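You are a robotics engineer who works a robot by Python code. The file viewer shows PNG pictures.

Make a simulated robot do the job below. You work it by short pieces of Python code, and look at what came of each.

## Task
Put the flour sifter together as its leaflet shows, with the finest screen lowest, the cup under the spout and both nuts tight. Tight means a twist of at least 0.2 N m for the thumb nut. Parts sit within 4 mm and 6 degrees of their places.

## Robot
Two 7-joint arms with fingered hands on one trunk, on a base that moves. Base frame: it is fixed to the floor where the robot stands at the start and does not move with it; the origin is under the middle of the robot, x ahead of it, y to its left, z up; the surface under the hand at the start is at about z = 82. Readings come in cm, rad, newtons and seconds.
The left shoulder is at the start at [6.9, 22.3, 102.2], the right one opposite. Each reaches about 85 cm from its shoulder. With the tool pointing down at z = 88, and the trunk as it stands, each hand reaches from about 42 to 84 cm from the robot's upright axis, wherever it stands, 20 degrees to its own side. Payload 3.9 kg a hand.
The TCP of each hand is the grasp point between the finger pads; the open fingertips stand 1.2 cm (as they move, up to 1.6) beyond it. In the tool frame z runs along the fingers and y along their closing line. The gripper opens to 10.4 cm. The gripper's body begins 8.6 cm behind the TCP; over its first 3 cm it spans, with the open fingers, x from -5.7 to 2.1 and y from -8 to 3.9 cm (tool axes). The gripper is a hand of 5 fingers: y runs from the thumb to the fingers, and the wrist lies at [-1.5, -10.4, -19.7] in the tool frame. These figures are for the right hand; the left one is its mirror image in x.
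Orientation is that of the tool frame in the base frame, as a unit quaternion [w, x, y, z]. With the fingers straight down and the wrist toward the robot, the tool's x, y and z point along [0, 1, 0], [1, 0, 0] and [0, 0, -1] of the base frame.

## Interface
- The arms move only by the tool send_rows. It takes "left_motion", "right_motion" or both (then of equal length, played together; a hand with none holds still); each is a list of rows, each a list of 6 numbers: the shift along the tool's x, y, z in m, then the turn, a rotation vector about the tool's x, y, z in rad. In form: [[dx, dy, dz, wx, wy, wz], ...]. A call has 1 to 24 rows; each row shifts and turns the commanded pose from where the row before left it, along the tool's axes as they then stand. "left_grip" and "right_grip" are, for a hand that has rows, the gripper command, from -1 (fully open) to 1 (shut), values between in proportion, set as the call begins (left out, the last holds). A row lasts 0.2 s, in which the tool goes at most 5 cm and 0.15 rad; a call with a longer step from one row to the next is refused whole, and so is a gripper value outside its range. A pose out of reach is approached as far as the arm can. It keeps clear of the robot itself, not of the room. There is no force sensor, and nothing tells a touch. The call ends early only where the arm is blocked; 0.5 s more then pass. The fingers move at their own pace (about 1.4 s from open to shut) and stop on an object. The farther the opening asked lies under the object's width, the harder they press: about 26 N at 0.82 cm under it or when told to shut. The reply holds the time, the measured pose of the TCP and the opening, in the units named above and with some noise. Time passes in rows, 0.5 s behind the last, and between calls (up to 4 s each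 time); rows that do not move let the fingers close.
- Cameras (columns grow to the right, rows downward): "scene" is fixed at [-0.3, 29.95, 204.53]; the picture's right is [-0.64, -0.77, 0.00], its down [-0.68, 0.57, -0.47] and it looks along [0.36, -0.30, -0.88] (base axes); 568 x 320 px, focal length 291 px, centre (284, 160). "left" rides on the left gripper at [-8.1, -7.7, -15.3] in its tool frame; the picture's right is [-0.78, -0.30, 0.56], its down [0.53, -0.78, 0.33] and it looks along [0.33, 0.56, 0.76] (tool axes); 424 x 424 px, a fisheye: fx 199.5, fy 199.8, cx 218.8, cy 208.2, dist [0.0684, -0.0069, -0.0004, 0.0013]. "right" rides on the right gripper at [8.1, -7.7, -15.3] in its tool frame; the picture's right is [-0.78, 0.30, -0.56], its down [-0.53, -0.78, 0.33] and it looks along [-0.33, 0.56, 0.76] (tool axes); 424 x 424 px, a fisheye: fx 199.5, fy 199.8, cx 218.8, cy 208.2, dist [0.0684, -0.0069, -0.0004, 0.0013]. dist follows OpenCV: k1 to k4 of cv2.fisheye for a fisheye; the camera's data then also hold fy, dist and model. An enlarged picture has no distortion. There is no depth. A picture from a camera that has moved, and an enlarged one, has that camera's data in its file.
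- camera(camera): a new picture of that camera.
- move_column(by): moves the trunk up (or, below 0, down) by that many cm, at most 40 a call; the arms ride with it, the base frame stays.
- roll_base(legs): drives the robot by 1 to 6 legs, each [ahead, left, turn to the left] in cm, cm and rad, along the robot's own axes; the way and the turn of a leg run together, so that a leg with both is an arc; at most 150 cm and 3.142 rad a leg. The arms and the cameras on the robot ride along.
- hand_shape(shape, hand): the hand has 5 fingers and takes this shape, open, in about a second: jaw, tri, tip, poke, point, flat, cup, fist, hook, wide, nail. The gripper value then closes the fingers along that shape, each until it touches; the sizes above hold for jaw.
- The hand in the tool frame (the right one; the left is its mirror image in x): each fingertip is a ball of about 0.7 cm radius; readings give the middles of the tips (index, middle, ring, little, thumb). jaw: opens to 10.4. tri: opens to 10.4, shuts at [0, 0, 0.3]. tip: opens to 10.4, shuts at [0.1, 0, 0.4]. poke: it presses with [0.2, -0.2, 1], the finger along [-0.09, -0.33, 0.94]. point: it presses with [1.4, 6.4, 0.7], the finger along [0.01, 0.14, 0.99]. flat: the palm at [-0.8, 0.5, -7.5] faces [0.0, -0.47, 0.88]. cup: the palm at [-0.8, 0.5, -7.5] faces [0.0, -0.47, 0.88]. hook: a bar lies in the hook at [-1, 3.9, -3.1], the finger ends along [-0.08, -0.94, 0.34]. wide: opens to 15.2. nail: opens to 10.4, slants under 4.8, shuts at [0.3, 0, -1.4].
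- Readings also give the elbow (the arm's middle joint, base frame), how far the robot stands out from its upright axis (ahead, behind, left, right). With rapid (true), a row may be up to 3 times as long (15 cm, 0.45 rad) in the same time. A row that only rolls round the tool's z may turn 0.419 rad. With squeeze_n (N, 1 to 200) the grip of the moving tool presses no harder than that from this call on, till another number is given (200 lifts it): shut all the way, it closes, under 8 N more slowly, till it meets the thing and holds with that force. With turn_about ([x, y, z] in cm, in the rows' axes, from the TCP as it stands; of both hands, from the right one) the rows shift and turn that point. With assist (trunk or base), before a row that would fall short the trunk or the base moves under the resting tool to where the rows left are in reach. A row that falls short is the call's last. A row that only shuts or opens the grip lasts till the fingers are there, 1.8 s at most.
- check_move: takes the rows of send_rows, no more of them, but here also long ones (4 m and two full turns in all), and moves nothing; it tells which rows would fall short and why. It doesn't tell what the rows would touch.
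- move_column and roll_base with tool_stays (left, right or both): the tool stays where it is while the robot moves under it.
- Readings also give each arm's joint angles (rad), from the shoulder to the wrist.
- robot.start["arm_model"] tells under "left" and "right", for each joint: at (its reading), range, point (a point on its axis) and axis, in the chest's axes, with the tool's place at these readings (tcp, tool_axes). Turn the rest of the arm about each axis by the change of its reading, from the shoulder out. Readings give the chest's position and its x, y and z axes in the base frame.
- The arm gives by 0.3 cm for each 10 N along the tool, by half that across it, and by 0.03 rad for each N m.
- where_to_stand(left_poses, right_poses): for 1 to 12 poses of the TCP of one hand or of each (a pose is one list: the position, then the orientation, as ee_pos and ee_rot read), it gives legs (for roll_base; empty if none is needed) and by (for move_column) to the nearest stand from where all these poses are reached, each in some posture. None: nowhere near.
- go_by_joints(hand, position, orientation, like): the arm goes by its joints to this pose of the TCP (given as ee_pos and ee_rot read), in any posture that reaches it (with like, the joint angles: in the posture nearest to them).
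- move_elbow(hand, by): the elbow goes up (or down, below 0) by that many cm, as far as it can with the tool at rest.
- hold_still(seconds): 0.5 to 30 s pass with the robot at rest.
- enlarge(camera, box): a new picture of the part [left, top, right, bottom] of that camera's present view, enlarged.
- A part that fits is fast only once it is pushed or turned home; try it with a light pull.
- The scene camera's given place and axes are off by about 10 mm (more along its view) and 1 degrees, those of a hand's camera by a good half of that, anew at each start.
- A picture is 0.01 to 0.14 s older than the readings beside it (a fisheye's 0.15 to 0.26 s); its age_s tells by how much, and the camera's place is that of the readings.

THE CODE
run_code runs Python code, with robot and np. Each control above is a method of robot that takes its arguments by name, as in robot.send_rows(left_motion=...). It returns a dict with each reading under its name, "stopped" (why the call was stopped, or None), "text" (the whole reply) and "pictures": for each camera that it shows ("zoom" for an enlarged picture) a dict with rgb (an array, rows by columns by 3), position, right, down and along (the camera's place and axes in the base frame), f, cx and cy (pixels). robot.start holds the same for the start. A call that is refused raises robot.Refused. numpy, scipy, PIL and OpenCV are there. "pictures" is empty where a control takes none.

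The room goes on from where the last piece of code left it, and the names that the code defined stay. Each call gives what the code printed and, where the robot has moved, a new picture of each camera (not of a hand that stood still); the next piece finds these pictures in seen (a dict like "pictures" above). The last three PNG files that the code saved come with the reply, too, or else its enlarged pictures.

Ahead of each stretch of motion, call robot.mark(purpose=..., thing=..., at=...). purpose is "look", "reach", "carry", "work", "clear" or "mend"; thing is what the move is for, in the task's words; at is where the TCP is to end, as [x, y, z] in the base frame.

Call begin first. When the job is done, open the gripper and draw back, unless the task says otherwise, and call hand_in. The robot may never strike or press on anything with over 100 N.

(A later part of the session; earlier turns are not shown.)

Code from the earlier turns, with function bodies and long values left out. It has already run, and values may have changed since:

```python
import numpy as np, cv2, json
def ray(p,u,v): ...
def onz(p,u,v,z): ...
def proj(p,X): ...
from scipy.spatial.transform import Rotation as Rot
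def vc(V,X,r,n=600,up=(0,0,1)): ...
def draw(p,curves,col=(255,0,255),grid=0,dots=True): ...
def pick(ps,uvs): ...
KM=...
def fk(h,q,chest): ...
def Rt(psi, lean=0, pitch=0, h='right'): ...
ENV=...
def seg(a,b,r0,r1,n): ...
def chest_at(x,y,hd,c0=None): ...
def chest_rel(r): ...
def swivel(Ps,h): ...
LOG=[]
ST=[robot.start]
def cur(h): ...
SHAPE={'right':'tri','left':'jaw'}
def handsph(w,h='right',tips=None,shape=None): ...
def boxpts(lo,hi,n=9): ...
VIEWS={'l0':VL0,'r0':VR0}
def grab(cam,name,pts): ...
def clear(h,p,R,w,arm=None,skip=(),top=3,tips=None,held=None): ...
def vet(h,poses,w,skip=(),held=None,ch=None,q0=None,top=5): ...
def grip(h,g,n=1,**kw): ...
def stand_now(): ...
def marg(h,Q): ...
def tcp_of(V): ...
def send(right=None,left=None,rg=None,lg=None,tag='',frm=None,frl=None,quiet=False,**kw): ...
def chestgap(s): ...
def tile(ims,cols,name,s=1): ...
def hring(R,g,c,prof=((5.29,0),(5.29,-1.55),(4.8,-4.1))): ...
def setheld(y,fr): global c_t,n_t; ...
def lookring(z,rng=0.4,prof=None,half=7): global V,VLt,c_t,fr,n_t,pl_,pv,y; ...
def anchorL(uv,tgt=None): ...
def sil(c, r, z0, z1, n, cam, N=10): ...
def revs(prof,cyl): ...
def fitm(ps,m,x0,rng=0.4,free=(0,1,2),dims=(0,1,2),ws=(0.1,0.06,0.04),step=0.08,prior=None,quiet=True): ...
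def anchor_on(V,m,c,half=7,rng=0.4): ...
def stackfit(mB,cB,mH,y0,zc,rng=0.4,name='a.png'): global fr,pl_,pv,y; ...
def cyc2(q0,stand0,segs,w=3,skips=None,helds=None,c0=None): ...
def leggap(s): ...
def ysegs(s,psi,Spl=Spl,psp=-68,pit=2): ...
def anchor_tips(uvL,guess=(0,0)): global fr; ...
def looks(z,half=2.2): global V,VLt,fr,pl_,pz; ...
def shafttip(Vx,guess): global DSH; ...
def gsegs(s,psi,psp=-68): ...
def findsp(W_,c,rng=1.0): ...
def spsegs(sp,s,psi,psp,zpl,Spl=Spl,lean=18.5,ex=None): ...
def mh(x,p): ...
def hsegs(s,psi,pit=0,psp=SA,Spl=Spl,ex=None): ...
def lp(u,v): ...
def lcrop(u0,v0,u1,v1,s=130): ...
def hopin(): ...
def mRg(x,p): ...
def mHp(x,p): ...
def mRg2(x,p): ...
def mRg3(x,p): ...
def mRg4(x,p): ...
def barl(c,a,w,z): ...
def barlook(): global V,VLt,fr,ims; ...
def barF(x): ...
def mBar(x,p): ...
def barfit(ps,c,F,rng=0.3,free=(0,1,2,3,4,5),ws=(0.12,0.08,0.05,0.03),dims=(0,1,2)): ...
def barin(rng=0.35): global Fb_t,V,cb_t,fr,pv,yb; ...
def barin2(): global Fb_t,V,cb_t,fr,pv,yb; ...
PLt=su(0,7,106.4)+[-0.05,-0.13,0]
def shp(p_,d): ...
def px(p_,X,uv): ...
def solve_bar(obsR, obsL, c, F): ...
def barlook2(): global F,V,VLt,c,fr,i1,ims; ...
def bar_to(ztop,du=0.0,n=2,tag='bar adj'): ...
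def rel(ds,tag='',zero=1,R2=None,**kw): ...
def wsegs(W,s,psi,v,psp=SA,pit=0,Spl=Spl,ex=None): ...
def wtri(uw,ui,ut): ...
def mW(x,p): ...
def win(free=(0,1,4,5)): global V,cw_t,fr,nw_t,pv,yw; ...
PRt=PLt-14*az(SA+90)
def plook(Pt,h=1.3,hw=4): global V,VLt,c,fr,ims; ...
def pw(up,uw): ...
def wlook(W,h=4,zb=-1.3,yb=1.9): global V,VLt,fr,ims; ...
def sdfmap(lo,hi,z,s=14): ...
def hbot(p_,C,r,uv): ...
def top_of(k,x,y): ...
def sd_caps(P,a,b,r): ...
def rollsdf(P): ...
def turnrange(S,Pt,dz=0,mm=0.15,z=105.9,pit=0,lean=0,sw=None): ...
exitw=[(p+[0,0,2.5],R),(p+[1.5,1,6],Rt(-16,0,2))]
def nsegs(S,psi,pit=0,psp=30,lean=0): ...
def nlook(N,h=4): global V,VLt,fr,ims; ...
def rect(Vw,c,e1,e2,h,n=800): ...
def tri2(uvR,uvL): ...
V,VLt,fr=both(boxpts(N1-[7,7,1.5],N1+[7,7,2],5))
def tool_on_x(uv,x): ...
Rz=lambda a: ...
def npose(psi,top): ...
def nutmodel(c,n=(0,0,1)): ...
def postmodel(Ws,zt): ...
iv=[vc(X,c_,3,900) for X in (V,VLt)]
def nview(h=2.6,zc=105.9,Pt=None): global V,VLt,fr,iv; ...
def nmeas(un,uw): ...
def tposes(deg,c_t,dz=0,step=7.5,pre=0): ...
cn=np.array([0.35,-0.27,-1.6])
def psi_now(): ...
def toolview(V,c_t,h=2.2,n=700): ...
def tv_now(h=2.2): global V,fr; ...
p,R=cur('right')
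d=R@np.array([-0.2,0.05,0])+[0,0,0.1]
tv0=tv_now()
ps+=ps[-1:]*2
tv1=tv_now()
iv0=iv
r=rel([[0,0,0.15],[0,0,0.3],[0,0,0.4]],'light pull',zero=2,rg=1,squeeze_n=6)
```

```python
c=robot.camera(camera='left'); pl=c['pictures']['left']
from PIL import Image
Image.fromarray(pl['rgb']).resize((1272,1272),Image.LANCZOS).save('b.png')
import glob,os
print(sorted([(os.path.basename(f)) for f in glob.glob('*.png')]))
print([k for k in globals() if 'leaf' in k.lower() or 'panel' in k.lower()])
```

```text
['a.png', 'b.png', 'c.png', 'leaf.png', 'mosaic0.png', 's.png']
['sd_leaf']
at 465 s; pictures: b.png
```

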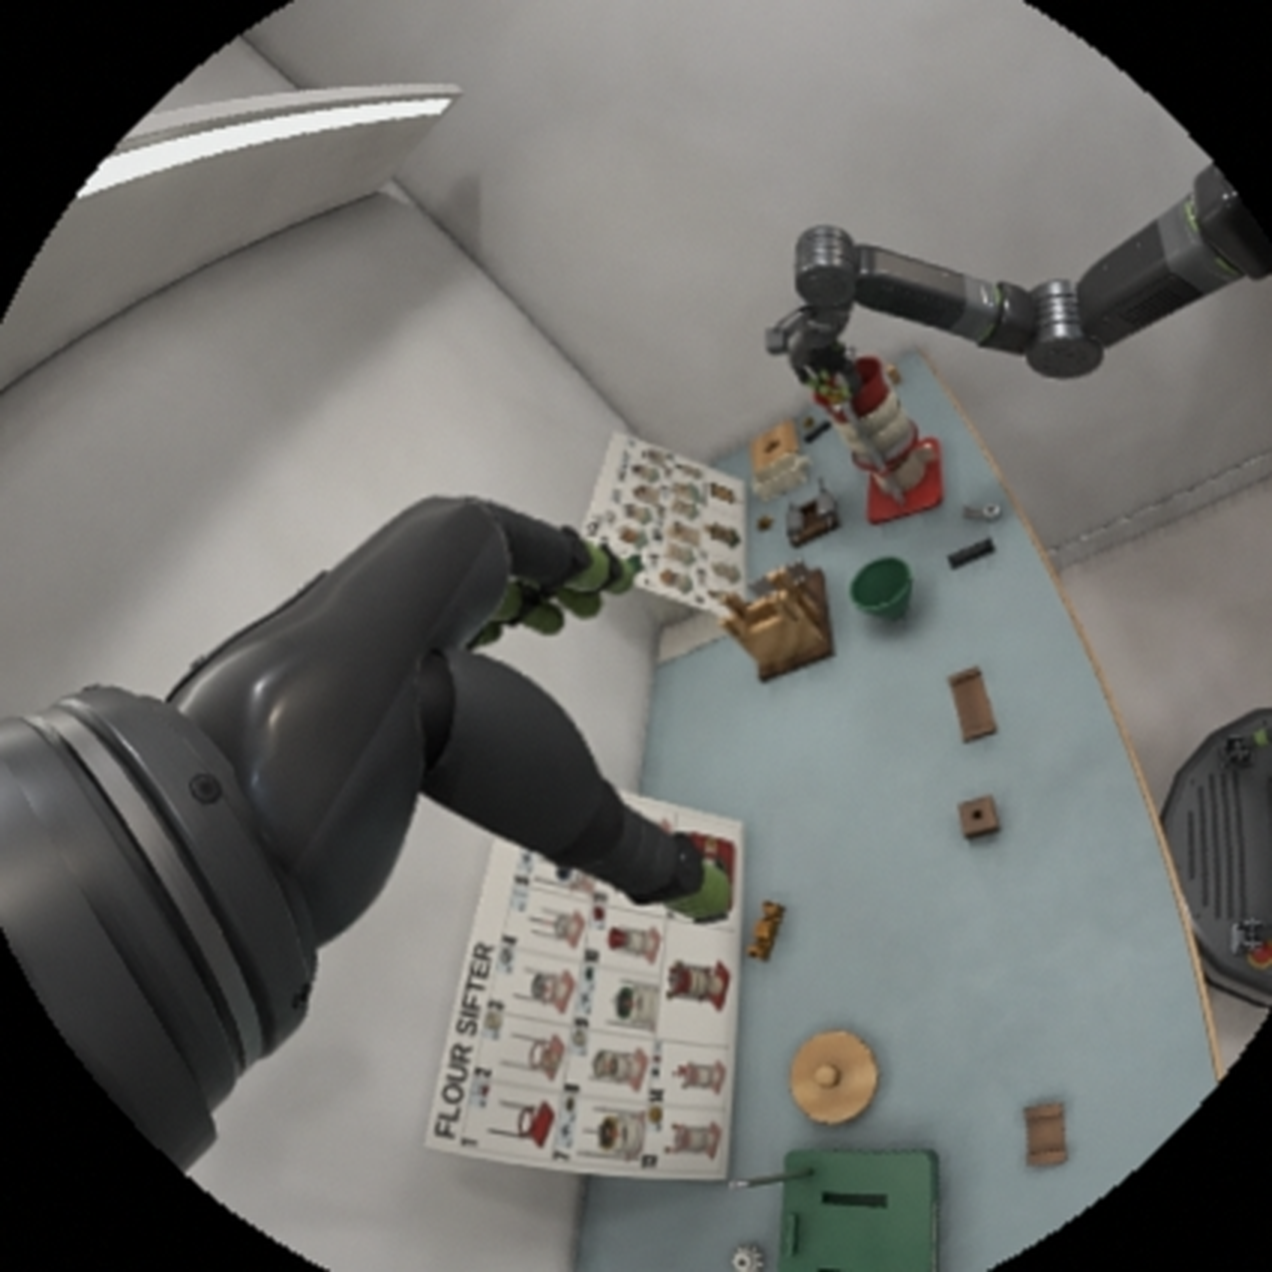

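View /tmp/leaf.png

```text
The path /tmp/leaf.png does not exist. Please provide a valid path.
```

```python
print(os.getcwd()); im_=Image.open('leaf.png'); print(im_.size); im_.save('a.png')
z=robot.enlarge(camera='left',box=[208,345,250,395])['pictures']['zoom']
Image.fromarray(np.rot90(z['rgb'],-1).copy()).resize((1200,1008),Image.LANCZOS).save('b.png')
```

```text
/workdir/runs/start0
(1560, 1500)
at 465 s; pictures: a.png, b.png
```

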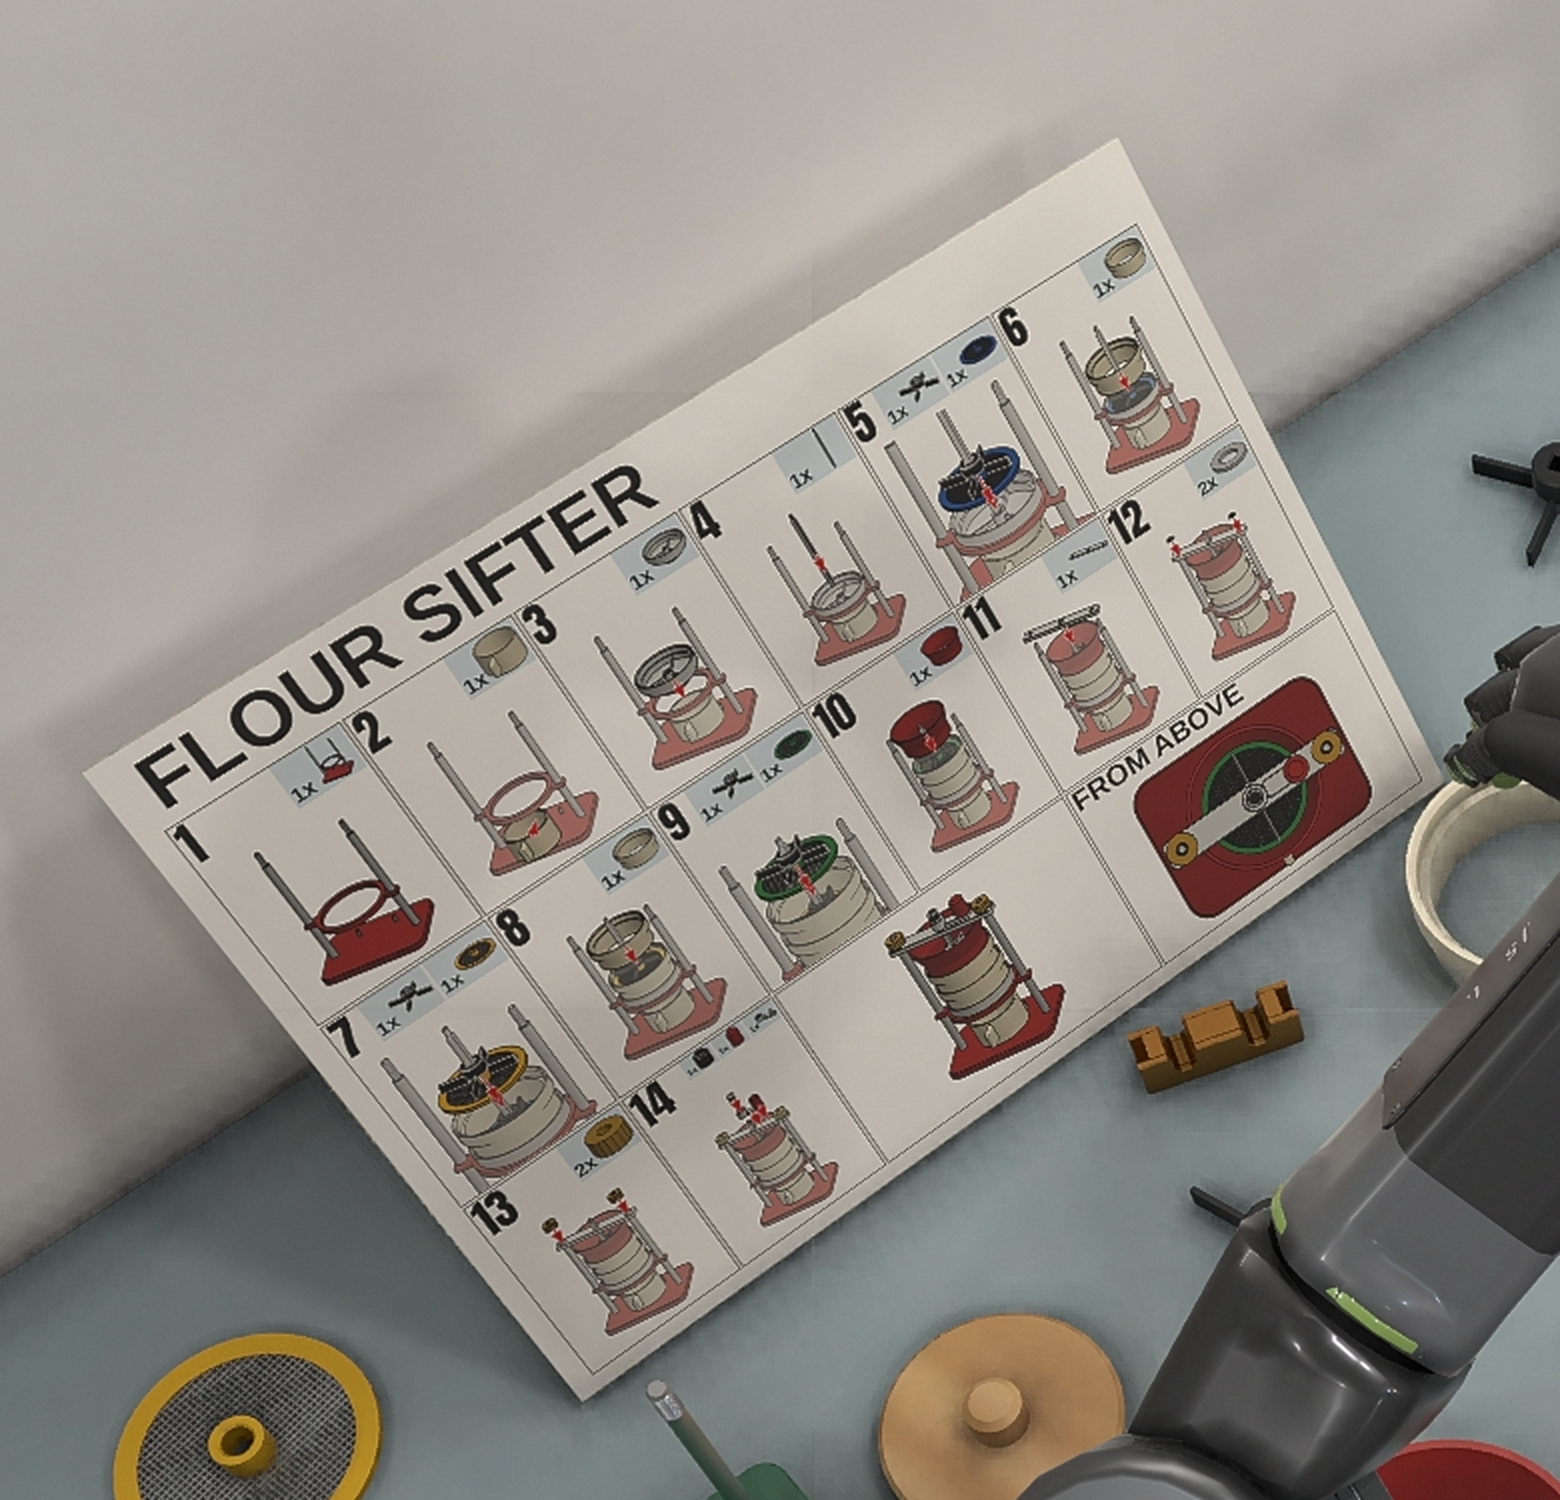

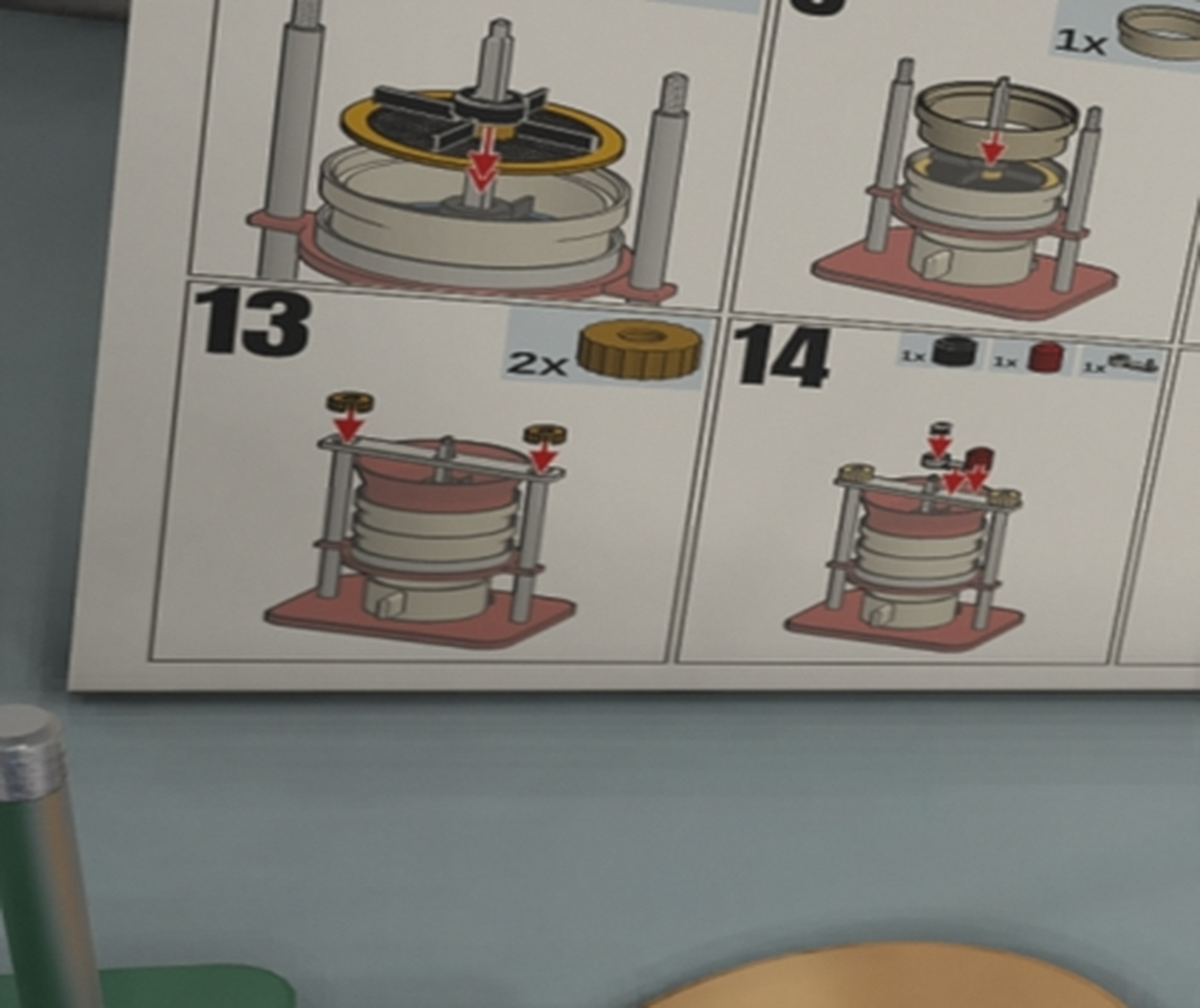

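```python
ims=[]
for k in ('r45','r46','r47','l47'):
    Vv=VIEWS[k]; p_,R_=tcp_of(Vv); print(k,np.round(p_,1))
    for Pt in (PLt,PRt):
        try: ims.append(vc(Vv,Pt-[0,0,1.2],2.2,450))
        except Exception as e: print(e)
tile([draw(i,[],grid=50) for i in ims],4,'a.png')
```

```text
r45 [ 36.  -24.7  85.6]
r46 [ 42.4 -52.6 111.7]
r47 [ 45.9 -56.1 104.4]
l47 [ 43.4  16.5 129. ]
at 465 s; pictures: a.png
```

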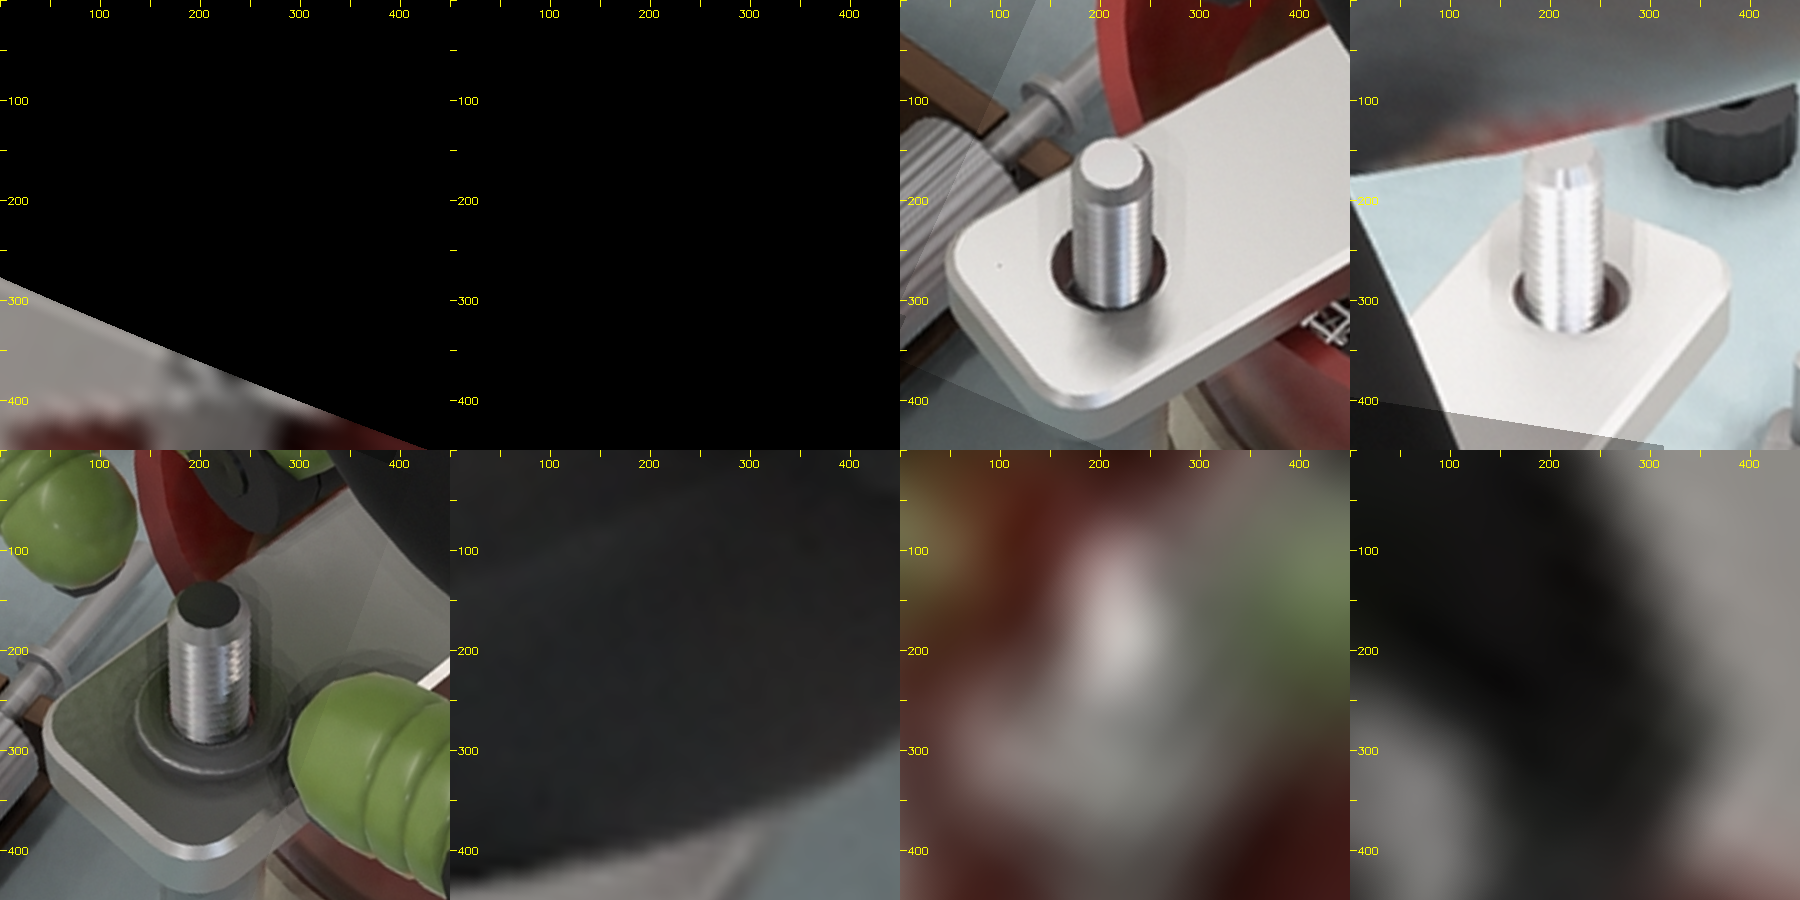

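```python
p47=vc(VIEWS['r47'],PLt-[0,0,1.0],1.5,900); p46=vc(VIEWS['r46'],PLt-[0,0,1.0],1.5,900)
tile([draw(p47,[],grid=50),draw(p46,[],grid=50)],2,'a.png')
```

```text
at 465 s; pictures: a.png
```

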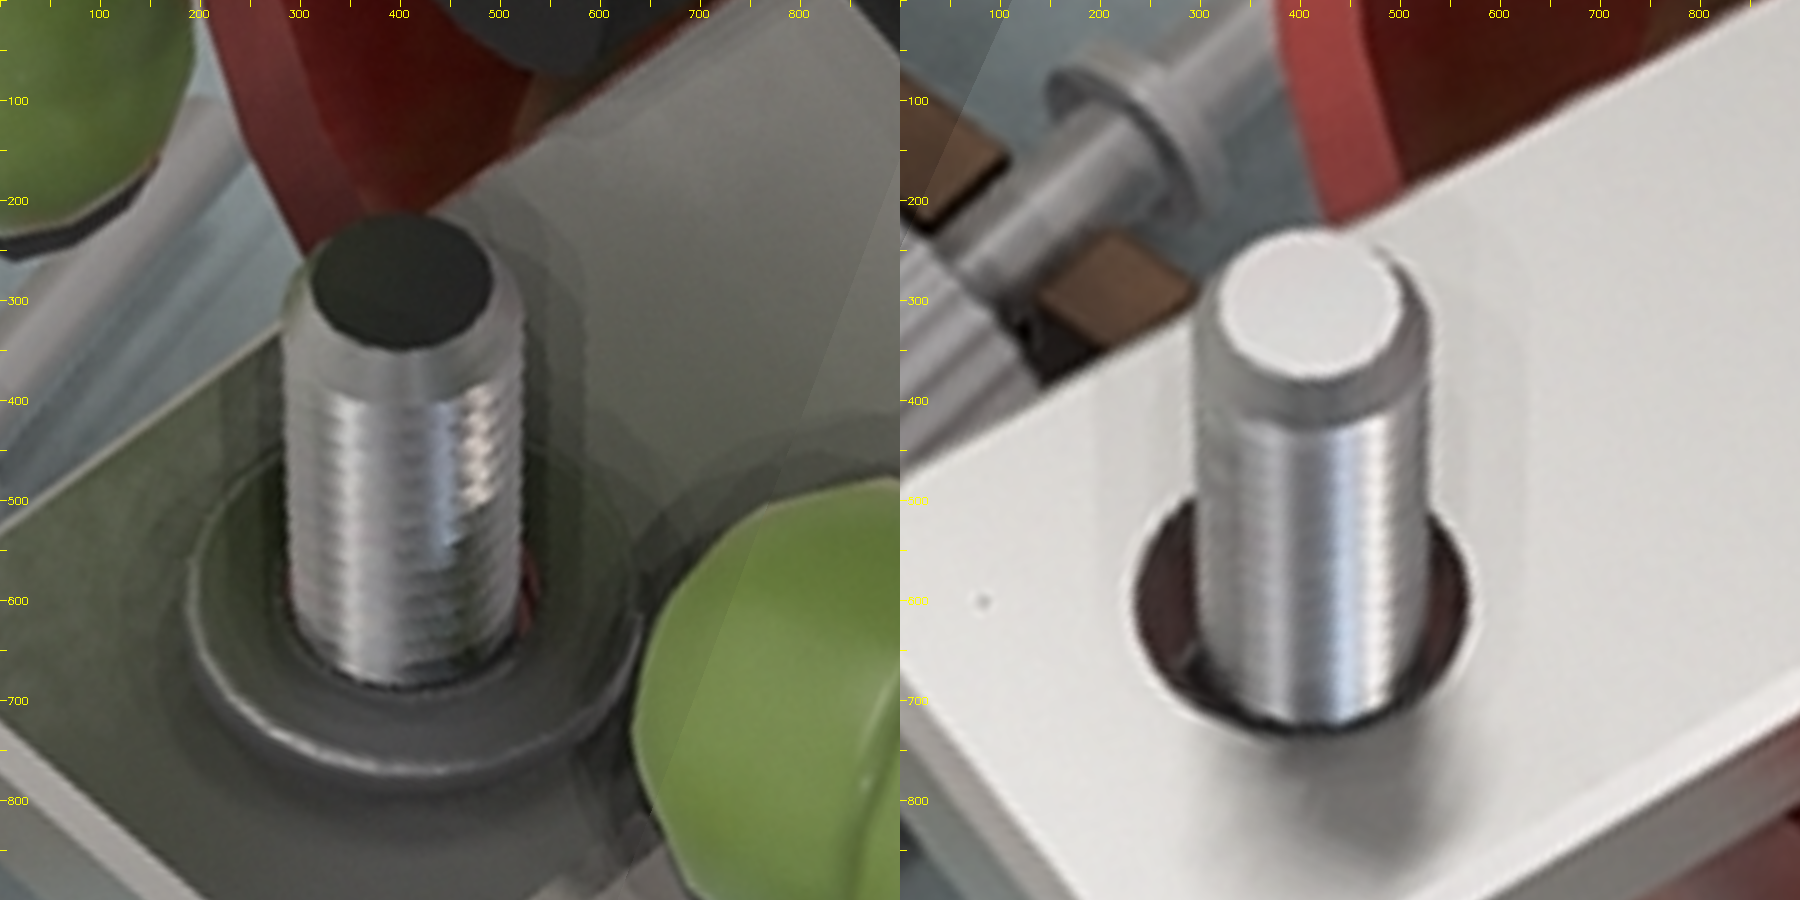

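```python
def vdist(p,uv_top,uv_low,ztop):
    T=onz(p,*uv_top,ztop); o,d=ray(p,*uv_low); s=((T-o)[:2]@d[:2])/(d[:2]@d[:2]); return T[2]-(o+s*d)[2],T
print('tip-washer',vdist(p47,(402,281),(412,595),106.4)); print('tip-bar',vdist(p46,(410,303),(403,607),106.4))
a=onz(p47,283,335,106.25); b=onz(p47,525,335,106.25); print('post dia',np.linalg.norm(a-b))
print('thread pitch',vdist(p47,(400,414),(400,666),106.1)[0]/14)
print('nut h',vdist(iv0[0],(413,624),(408,750),106.02), vdist(iv[0],(408,583),(405,718),106.2))
print('stand-out before pull',vdist(iv0[0],(432,398),(421,438),106.4)[0],'after',vdist(iv[0],(428,377),(417,399),106.4)[0])
```

```text
tip-washer (np.float64(1.651137851402666), array([ 45.7374337 , -55.62284149, 106.4       ]))
tip-bar (np.float64(1.7657153307930287), array([ 45.68586594, -55.62743436, 106.4       ]))
post dia 0.7724932357977305
thread pitch 0.09642616671238054
nut h (np.float64(1.1926300806855608), array([ 45.83085845, -54.24758417, 106.02      ])) (np.float64(1.2772793750517906), array([ 45.85266907, -54.40610992, 106.2       ]))
stand-out before pull 0.34588701552506507 after 0.19037668588306644
at 465 s; pictures: none, as the robot has not moved
```

```python
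N2=np.array([60.3,-95.3,83.2])
cand=[]
for k,Vv in VIEWS.items():
    try:
        ts=Vv.tiles(); best=0
        for t in ts:
            uv=proj(t,N2[None])[0]; H,W=t['rgb'].shape[:2]
            if 0<uv[0]<W and 0<uv[1]<H and (N2-t['position'])@t['along']>0: best=max(best,t['f']/np.linalg.norm(N2-t['position']))
        if best>8: cand.append((round(best,1),k,np.round(ts[0]['position']).tolist()))
    except Exception as e: pass
cand.sort(reverse=True); print(cand)
ims=[vc(VIEWS[k],N2,11,600) for _,k,_ in cand[:6]]
tile([draw(i,[N2[None]],grid=50) for i in ims],3,'a.png')
```

```text
[(np.float64(28.3), 'r2', [68.0, -87.0, 114.0]), (np.float64(22.3), 'r1', [39.0, -79.0, 129.0]), (np.float64(17.8), 'tmp', [46.0, -44.0, 120.0]), (np.float64(17.1), 'r30', [41.0, -47.0, 128.0]), (np.float64(17.0), 'r_top', [40.0, -49.0, 130.0]), (np.float64(17.0), 'r33', [29.0, -48.0, 119.0]), (np.float64(16.8), 'r4', [33.0, -53.0, 132.0]), (np.float64(16.6), 'r36', [41.0, -47.0, 128.0]), (np.float64(16.5), 'r41', [41.0, -47.0, 130.0]), (np.float64(15.6), 'r7', [37.0, -53.0, 124.0]), (np.float64(15.5), 'r0', [28.0, -41.0, 129.0]), (np.float64(14.5), 'r44', [36.0, -40.0, 128.0]), (np.float64(13.0), 'r46', [35.0, -44.0, 128.0]), (np.float64(9.5), 'tmps', [0.0, 30.0, 205.0]), (np.float64(9.5), 's47', [0.0, 30.0, 205.0]), (np.float64(9.5), 's41', [0.0, 30.0, 205.0]), (np.float64(9.5), 's2', [0.0, 30.0, 205.0]), (np.float64(9.5), 's1', [0.0, 30.0, 205.0]), (np.float64(8.2), 'l3', [45.0, 29.0, 129.0]), (np.float64(8.1), 'r3', [74.0, -88.0, 102.0]), (np.float64(8.1), 'l8', [28.0, 21.0, 128.0]), (np.float64(8.1), 'l5', [45.0, 29.0, 128.0]), (np.float64(8.1), 'l47', [32.0, 27.0, 141.0])]
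at 465 s; pictures: a.png
```

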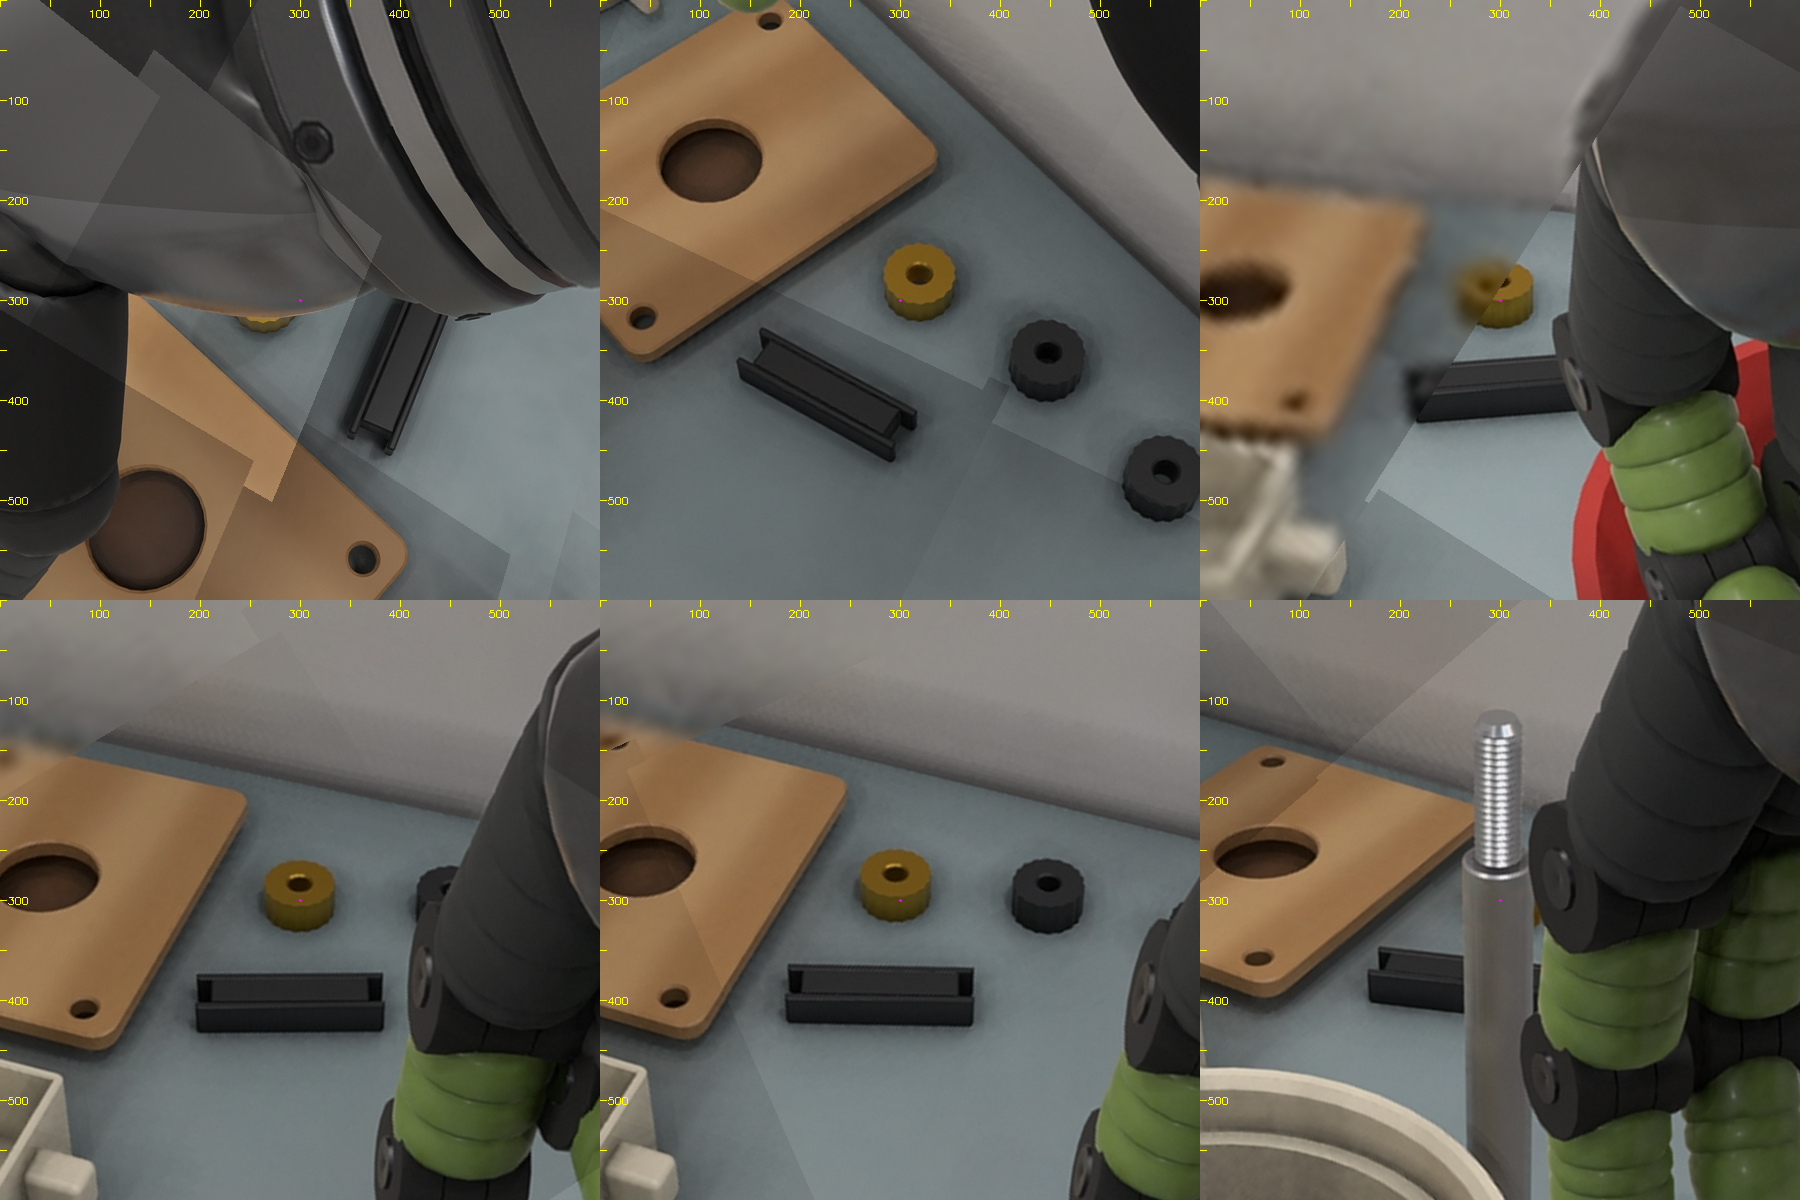

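```python
a,b,c=ims[1],ims[3],ims[4]
N2=onz(a,319,272,83.18); print(N2,onz(b,299,282,83.18),onz(c,295,873-600,83.18)); pick([a,c],[(319,272),(295,273)])
print('black nuts',onz(a,447,351,83.18),onz(c,448,283,83.18),onz(a,565,471,83.18))
print('lid corners'); pick([a,c],[(337,155),(246,190)]); pick([a,c],[(43,317),(75,397)])
print([np.round(onz(a,*uv,83.0),1) for uv in ((333,170),(55,352),(300,115),(190,5))])
print('chan'); pick([a,c],[(160,328),(189,366)]); pick([a,c],[(317,412),(373,370)]); pick([a,c],[(295,445),(373,398)]); pick([a,c],[(138,360),(186,394)])
print('wall',onz(a,330,68,81.9),onz(a,595,310,81.9),onz(c,300,172,81.9),onz(c,590,235,81.9))
for k in ('lid','chan','nut2','wallR','drawer','bear','crank2','wknob'):
    g_=np.stack(np.meshgrid(np.arange(30,85,0.5),np.arange(-110,-70,0.5),[82.4],indexing='ij'),-1).reshape(-1,3); d=ENV[k](g_); s=g_[d<=0.05]
    print(k,(s.min(0),s.max(0)) if len(s) else None)
```

```text
[ 60.85874755 -96.59302936  83.18      ] [ 60.71420067 -96.24708032  83.18      ] [ 61.07334732 -96.59427134  83.18      ]
[ 61.02 -96.66  83.07] [0.1 0.1]
black nuts [ 55.45091175 -98.2782241   83.18      ] [ 55.66286708 -98.37354201  83.18      ] [ 49.42487755 -98.53926402  83.18      ]
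lid corners
[  64.9  -100.51   82.93] [0.02 0.02]
[ 65.18 -87.31  83.55] [0.08 0.08]
[array([ 64.3, -99.9,  83. ]), array([ 63.9, -87. ,  83. ]), array([  67.3, -100.5,   83. ]), array([  74.7, -100.2,   83. ])]
chan
[ 62.42 -90.52  83.25] [0.06 0.06]
[ 56.44 -93.12  83.06] [0.09 0.09]
[ 55.84 -91.7   83.21] [0.12 0.12]
[ 61.81 -89.15  83.34] [0.11 0.11]
wall [  69.1956317  -103.46222497   81.9       ] [  53.96254863 -104.39466828   81.9       ] [  63.93655116 -103.5603122    81.9       ] [  51.97417357 -104.56343208   81.9       ]
lid (array([  64. , -102. ,   82.4]), array([ 76. , -87. ,  82.4]))
chan None
nut2 (array([ 59. , -96.5,  82.4]), array([ 61.5, -94. ,  82.4]))
wallR (array([  30. , -110. ,   82.4]), array([  84.5, -103. ,   82.4]))
drawer (array([ 61.5, -83. ,  82.4]), array([ 74. , -77. ,  82.4]))
bear (array([ 46. , -81. ,  82.4]), array([ 53. , -76. ,  82.4]))
crank2 (array([ 43.5, -90. ,  82.4]), array([ 45.5, -82. ,  82.4]))
wknob (array([ 38. , -96.5,  82.4]), array([ 40. , -94.5,  82.4]))
at 465 s; pictures: none, as the robot has not moved
```

```python
seen_=[]
for t,l,_ in LOG:
    s=l['robot x, y, heading']; k=(round(s[0]),round(s[1]),round(np.degrees(s[2])))
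    if not seen_ or seen_[-1][0]!=k: seen_.append((k,t,l['right_ee_pos']))
print([s[0] for s in seen_])
print(sorted([(l['right_ee_pos'][1],t,l['right_ee_pos'],l['robot x, y, heading']) for t,l,_ in LOG])[:4])
print(exitw if 'exitw' in globals() else None)
def quat(R): q=Rot.from_matrix(R).as_quat(); return [q[3],q[0],q[1],q[2]]
N2=np.array([60.95,-96.6,83.1])
o=robot.where_to_stand(right_poses=[[60.9,-96.6,81.7]+quat(Rt(-70,0,1)),[60.9,-96.6,95]+quat(Rt(-70,0,1))]); print(o['text'])
```

```text
[(0, 0, 0), (10, -38, 0), (3, 9, -27), (-6, -10, -11), (7, 13, 15), (-5, -2, -14), (0, 8, 9), (-5, -2, -14), (0, 32, 33), (-4, -3, -13), (-9, 15, 20), (-5, -2, -13), (-5, -10, -14), (-5, 6, 50), (-5, -2, -13), (-5, -1, 35), (-5, -2, -14), (-5, -1, 49), (-5, -2, -13), (-5, -1, 49), (-5, -2, -15), (-3, -8, -14)]
[(-95.56, 'grip', [78.4, -95.56, 84.73], [10.45, -38.01, 0.001]), (-95.55, 'cup at', [78.44, -95.55, 84.72], [10.45, -38.01, 0.001]), (-95.48, 'cup lift', [77.79, -95.48, 87.82], [10.45, -38.01, 0.001]), (-94.9, 'cup pre', [72.79, -94.9, 96.37], [10.45, -38.01, 0.001])]
[(array([ 45.69, -56.06, 106.79]), array([[ 0.19859568,  0.97963616,  0.02954232],
       [ 0.98002014, -0.19815571, -0.01717102],
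       [-0.01096737,  0.03236216, -0.99941603]])), (array([ 47.19, -55.06, 110.29]), array([[ 0.27563736,  0.96067612,  0.03354755],
       [ 0.9612617 , -0.27546944, -0.0096196 ],
       [ 0.        ,  0.0348995 , -0.99939083]]))]
legs: [[30.0, -22.5, 0.0]]
by: 0.0
at 465 s; pictures: scene
```

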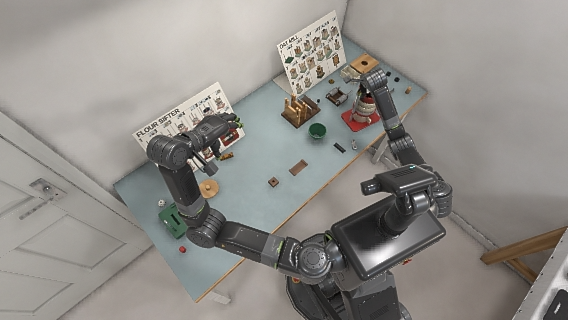

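```python
s=robot.camera(camera='scene')['pictures']['scene']
im=Image.fromarray(s['rgb']).resize((1704,960),Image.LANCZOS); arr=np.array(im)
for x in range(-60,41,20):
    for y in range(-110,1,20):
        uv=proj(s,np.array([[x,y,0.]]))[0]*3
        cv2.circle(arr,(int(uv[0]),int(uv[1])),3,(255,0,255),-1); cv2.putText(arr,f'{x},{y}',(int(uv[0])+3,int(uv[1])-3),0,0.38,(255,255,0),1)
Image.fromarray(arr).save('a.png')
```

```text
at 465 s; pictures: a.png
```

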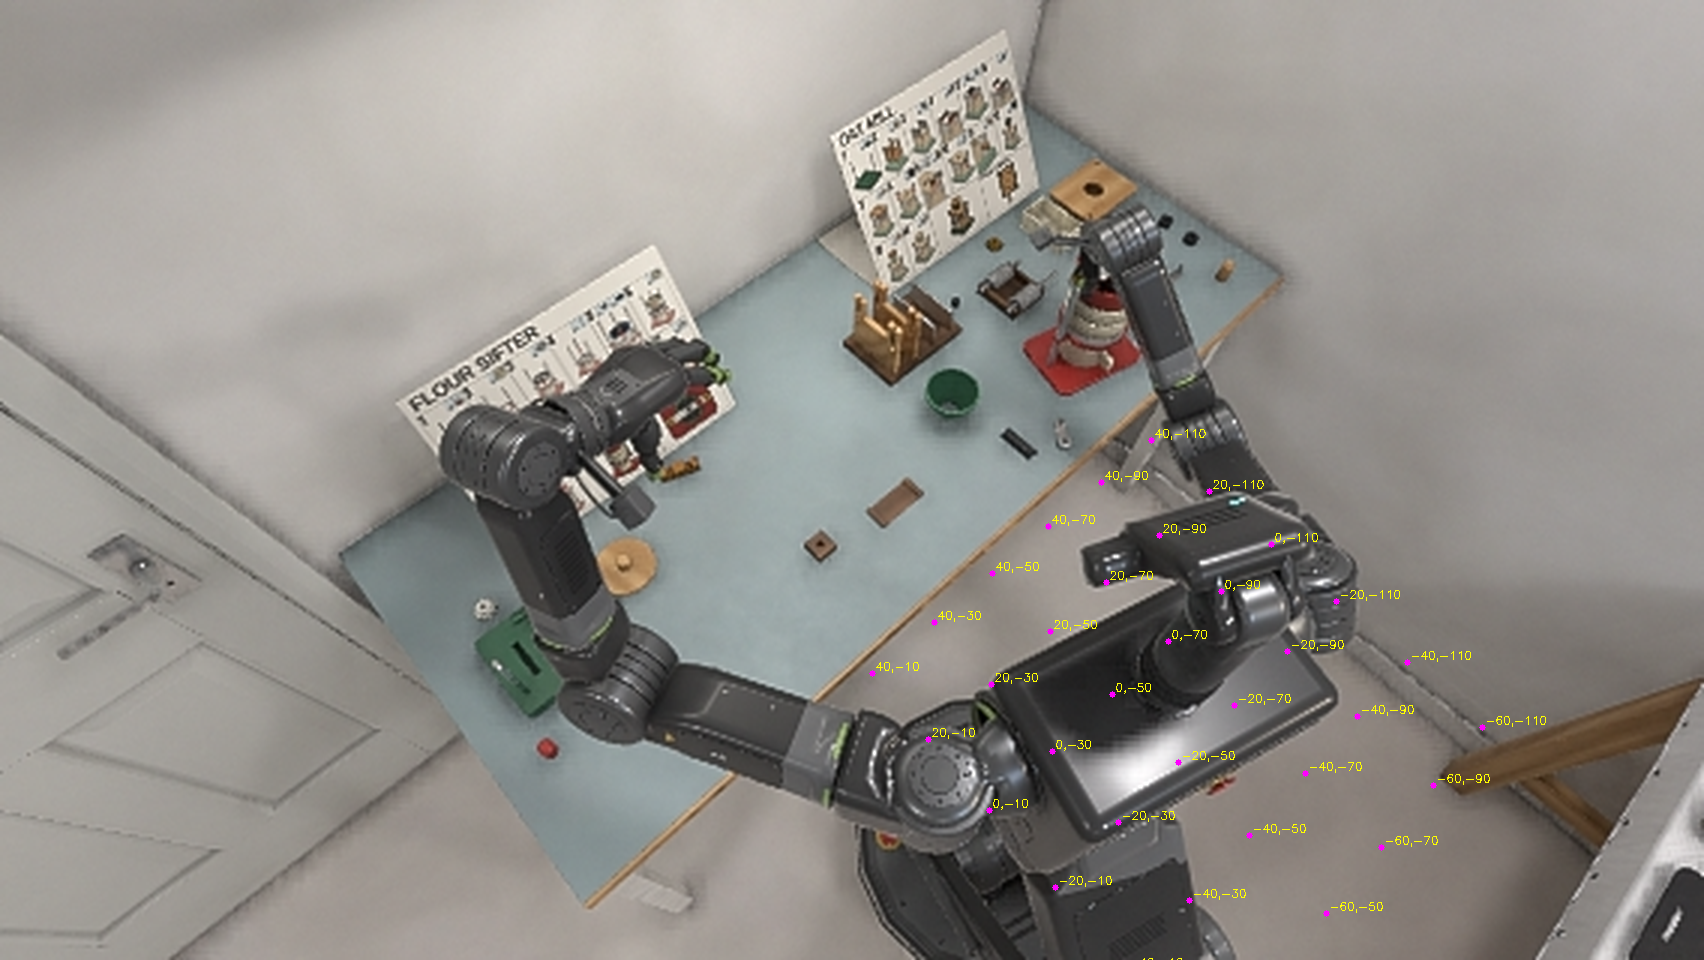

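```python
def sd_box(c,h,ang):
    Rb=Rz(ang)
    def f(P):
        q=np.abs((P-np.array(c))@Rb)-np.array(h); return np.linalg.norm(np.maximum(q,0),axis=1)+np.minimum(q.max(1),0)
    return f
def sd_cy(c,r,z0,z1):
    def f(P):
        q=np.stack([np.linalg.norm(P[:,:2]-np.array(c[:2]),axis=1)-r,np.abs(P[:,2]-(z0+z1)/2)-(z1-z0)/2],1); return np.linalg.norm(np.maximum(q,0),axis=1)+np.minimum(q.max(1),0)
    return f
ENV['chan2']=sd_box((59.1,-91.1,82.55),(3.35,0.8,0.7),23); ENV['bn1']=sd_cy((55.55,-98.3),1.35,81.9,83.2); ENV['bn2']=sd_cy((49.4,-98.5),1.35,81.9,83.2); ENV.pop('nut2',None)
ENV['nutL']=sd_cy(PLt,1.35,104.7,106.05)
# nail-shape hand model from the measured joints
_hs=handsph
def handsph(w,h='right',tips=None,shape=None):
    S,N=_hs(w,h,tips,shape)
    if (shape or SHAPE[h])=='nail' and w<5:
        keep=[i for i,n in enumerate(N) if n not in('index','thumb')]; e=w/2+0.7
        a=np.vstack([seg((1.0,2.3,-8.5),(0.8,e+1.35,-5.05),1.3,1.0,4),seg((0.8,e+1.35,-5.05),(0.45,e+0.7,-2.74),1.0,0.9,3),seg((0.45,e+0.7,-2.74),(0.2,e,-1.25),0.9,0.8,3)])
        b=np.vstack([seg((0.3,-4.2,-9),(0.2,-e-2.4,-5.5),2.1,1.5,4),seg((0.2,-e-2.4,-5.5),(0.2,-e-2.2,-2.5),1.3,1.05,4),seg((0.2,-e-2.2,-2.5),(0.2,-e-0.1,-1.35),1.05,0.9,4)])
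        S=np.vstack([S[keep],a,b]); N=[N[i] for i in keep]+['index']*len(a)+['thumb']*len(b)
    return S,N
import time; t0=time.time()
q0=ST[0]['right_joint angles']; S0=stand_now(); p,R=cur('right'); res=[]
ex=[(p+[0,0,3.5],R),(p+[0.5,-1,7],Rt(-40,0,1))]
for sx in (2,6,10):
  for sy in (-40,-46,-52):
    for hd in (-20,-10,0):
      S=(sx,sy,hd)
      if chestgap(S)<4: continue
      for psi in (-60,-72):
        Rg=Rt(psi,0,1); g=np.r_[N2[:2],81.7]
        segs=[('move',ex),('roll',S),('move',[(g+[0,0,22],Rt(psi+10,0,1)),(g+[0,0,8],Rg),(g,Rg)])]
        m,wst,n,q=cyc2(q0,S0,segs,w=3.6,skips={0:'all',2:('lid','chan2','bn1')})
        res.append((min(m*10,wst[0]),m,wst,n,S,psi,np.round(q,2).tolist()))
res.sort(key=lambda x:-x[0]); print(time.time()-t0)
for x in res[:14]: print(x)
```

```text
0.29376792907714844
(-9, np.float64(0.06127642054737015), (-9,), 2, (2, -40, -20), -60, [1.16, 0.46, -0.2, 1.46, 0.24, -1.92, 0.41])
(-9, np.float64(0.06127642054737015), (-9,), 2, (2, -40, -20), -72, [1.16, 0.46, -0.2, 1.46, 0.24, -1.92, 0.41])
(-9, np.float64(0.06127642054737015), (-9,), 2, (2, -40, -10), -60, [1.16, 0.46, -0.2, 1.46, 0.24, -1.92, 0.41])
(-9, np.float64(0.06127642054737015), (-9,), 2, (2, -40, -10), -72, [1.16, 0.46, -0.2, 1.46, 0.24, -1.92, 0.41])
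(-9, np.float64(0.06127642054737015), (-9,), 2, (2, -40, 0), -60, [1.16, 0.46, -0.2, 1.46, 0.24, -1.92, 0.41])
(-9, np.float64(0.06127642054737015), (-9,), 2, (2, -40, 0), -72, [1.16, 0.46, -0.2, 1.46, 0.24, -1.92, 0.41])
(-9, np.float64(0.06127642054737015), (-9,), 2, (2, -46, -20), -60, [1.16, 0.46, -0.2, 1.46, 0.24, -1.92, 0.41])
(-9, np.float64(0.06127642054737015), (-9,), 2, (2, -46, -20), -72, [1.16, 0.46, -0.2, 1.46, 0.24, -1.92, 0.41])
(-9, np.float64(0.06127642054737015), (-9,), 2, (2, -46, -10), -60, [1.16, 0.46, -0.2, 1.46, 0.24, -1.92, 0.41])
(-9, np.float64(0.06127642054737015), (-9,), 2, (2, -46, -10), -72, [1.16, 0.46, -0.2, 1.46, 0.24, -1.92, 0.41])
(-9, np.float64(0.06127642054737015), (-9,), 2, (2, -46, 0), -60, [1.16, 0.46, -0.2, 1.46, 0.24, -1.92, 0.41])
(-9, np.float64(0.06127642054737015), (-9,), 2, (2, -46, 0), -72, [1.16, 0.46, -0.2, 1.46, 0.24, -1.92, 0.41])
(-9, np.float64(0.06127642054737015), (-9,), 2, (2, -52, -20), -60, [1.16, 0.46, -0.2, 1.46, 0.24, -1.92, 0.41])
(-9, np.float64(0.06127642054737015), (-9,), 2, (2, -52, -20), -72, [1.16, 0.46, -0.2, 1.46, 0.24, -1.92, 0.41])
at 465 s; pictures: none, as the robot has not moved
```

```python
def ik_sw(q,p,R,ch,sw,it=25):
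    q=np.array(q,float); lim=KM['right']['lim']
    for _ in range(it):
        t,Rc_,Ps,As=fk('right',q,ch); s0=swivel(Ps,'right')
        e=np.r_[(p-t)/30,Rot.from_matrix(R@Rc_.T).as_rotvec(),np.radians(sw-s0)*0.5]
        if abs(e).max()<2e-4: return q
        J=np.vstack([np.cross(As,t-Ps).T/30,As.T]); js=np.zeros(7)
        for j in range(4):
            qq=q.copy(); qq[j]+=1e-4; js[j]=np.radians(swivel(fk('right',qq,ch)[2],'right')-s0)/1e-4*0.5
        dq=np.linalg.lstsq(np.vstack([J,js]),e,rcond=1e-3)[0]; q=q+dq*min(1,0.4/abs(dq).max()); q[3]=max(q[3],0.08)
    return None
qs=[0.98,0.15,-0.22,0.9,-0.16,-1.1,0.64]; c0=chest_rel(ST[0]); print(c0[0]); res=[]
for sx in (2,6,10):
  for sy in (-42,-48,-54):
    for hd in (-20,-10,0):
      S=(sx,sy,hd)
      if chestgap(S)<4: continue
      ch=chest_at(*S,c0=c0)
      for psi in (-60,-72):
        Rg=Rt(psi,0,1); g=np.r_[N2[:2],81.7]; o=[]
        for sw in (15,35,55):
            q=ik_sw(qs,g,Rg,ch,sw)
            if q is None: o.append(None); continue
            cl=clear('right',g,Rg,3.6,fk('right',q,ch)[2],skip=('table','lid','chan2','bn1','bn2'),top=1)[0]
            o.append((round(min(marg('right',q[None]),q[3]-0.3),2),round(q[3],2))+cl)
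        if any(o): print(S,psi,[None if x is None else (float(x[0]),float(x[1]))+x[2:] for x in o])
```

```text
[-1.70731309e+00  7.12883098e-02  1.18820000e+02]
Traceback (most recent call last):
  File "code363", line 24, in <module>
    cl=clear('right',g,Rg,3.6,fk('right',q,ch)[2],skip=('table','lid','chan2','bn1','bn2'),top=1)[0]
       ~~~~~^^^^^^^^^^^^^^^^^^^^^^^^^^^^^^^^^^^^^^^^^^^^^^^^^^^^^^^^^^^^^^^^^^^^^^^^^^^^^^^^^^^^^
  File "code23", line 13, in clear
    d=f(P-EOFF)-r; i=d.argmin(); o.append((round(float(d[i]),1),k,N[i]))
      ~^^^^^^^^
  File "code69", line 9, in <lambda>
    ENV['wood']=lambda P:sd_box(P,(66.4,-36.1,88.3),(5.4,2.9,6.5),2.4); ENV['shaft']=lambda P:sd_cyl(P,SC,0.52,91,107.2)
                         ~~~~~~^^^^^^^^^^^^^^^^^^^^^^^^^^^^^^^^^^^^^^^
TypeError: sd_box() takes 3 positional arguments but 4 were given
at 465 s; pictures: none, as the robot has not moved
```

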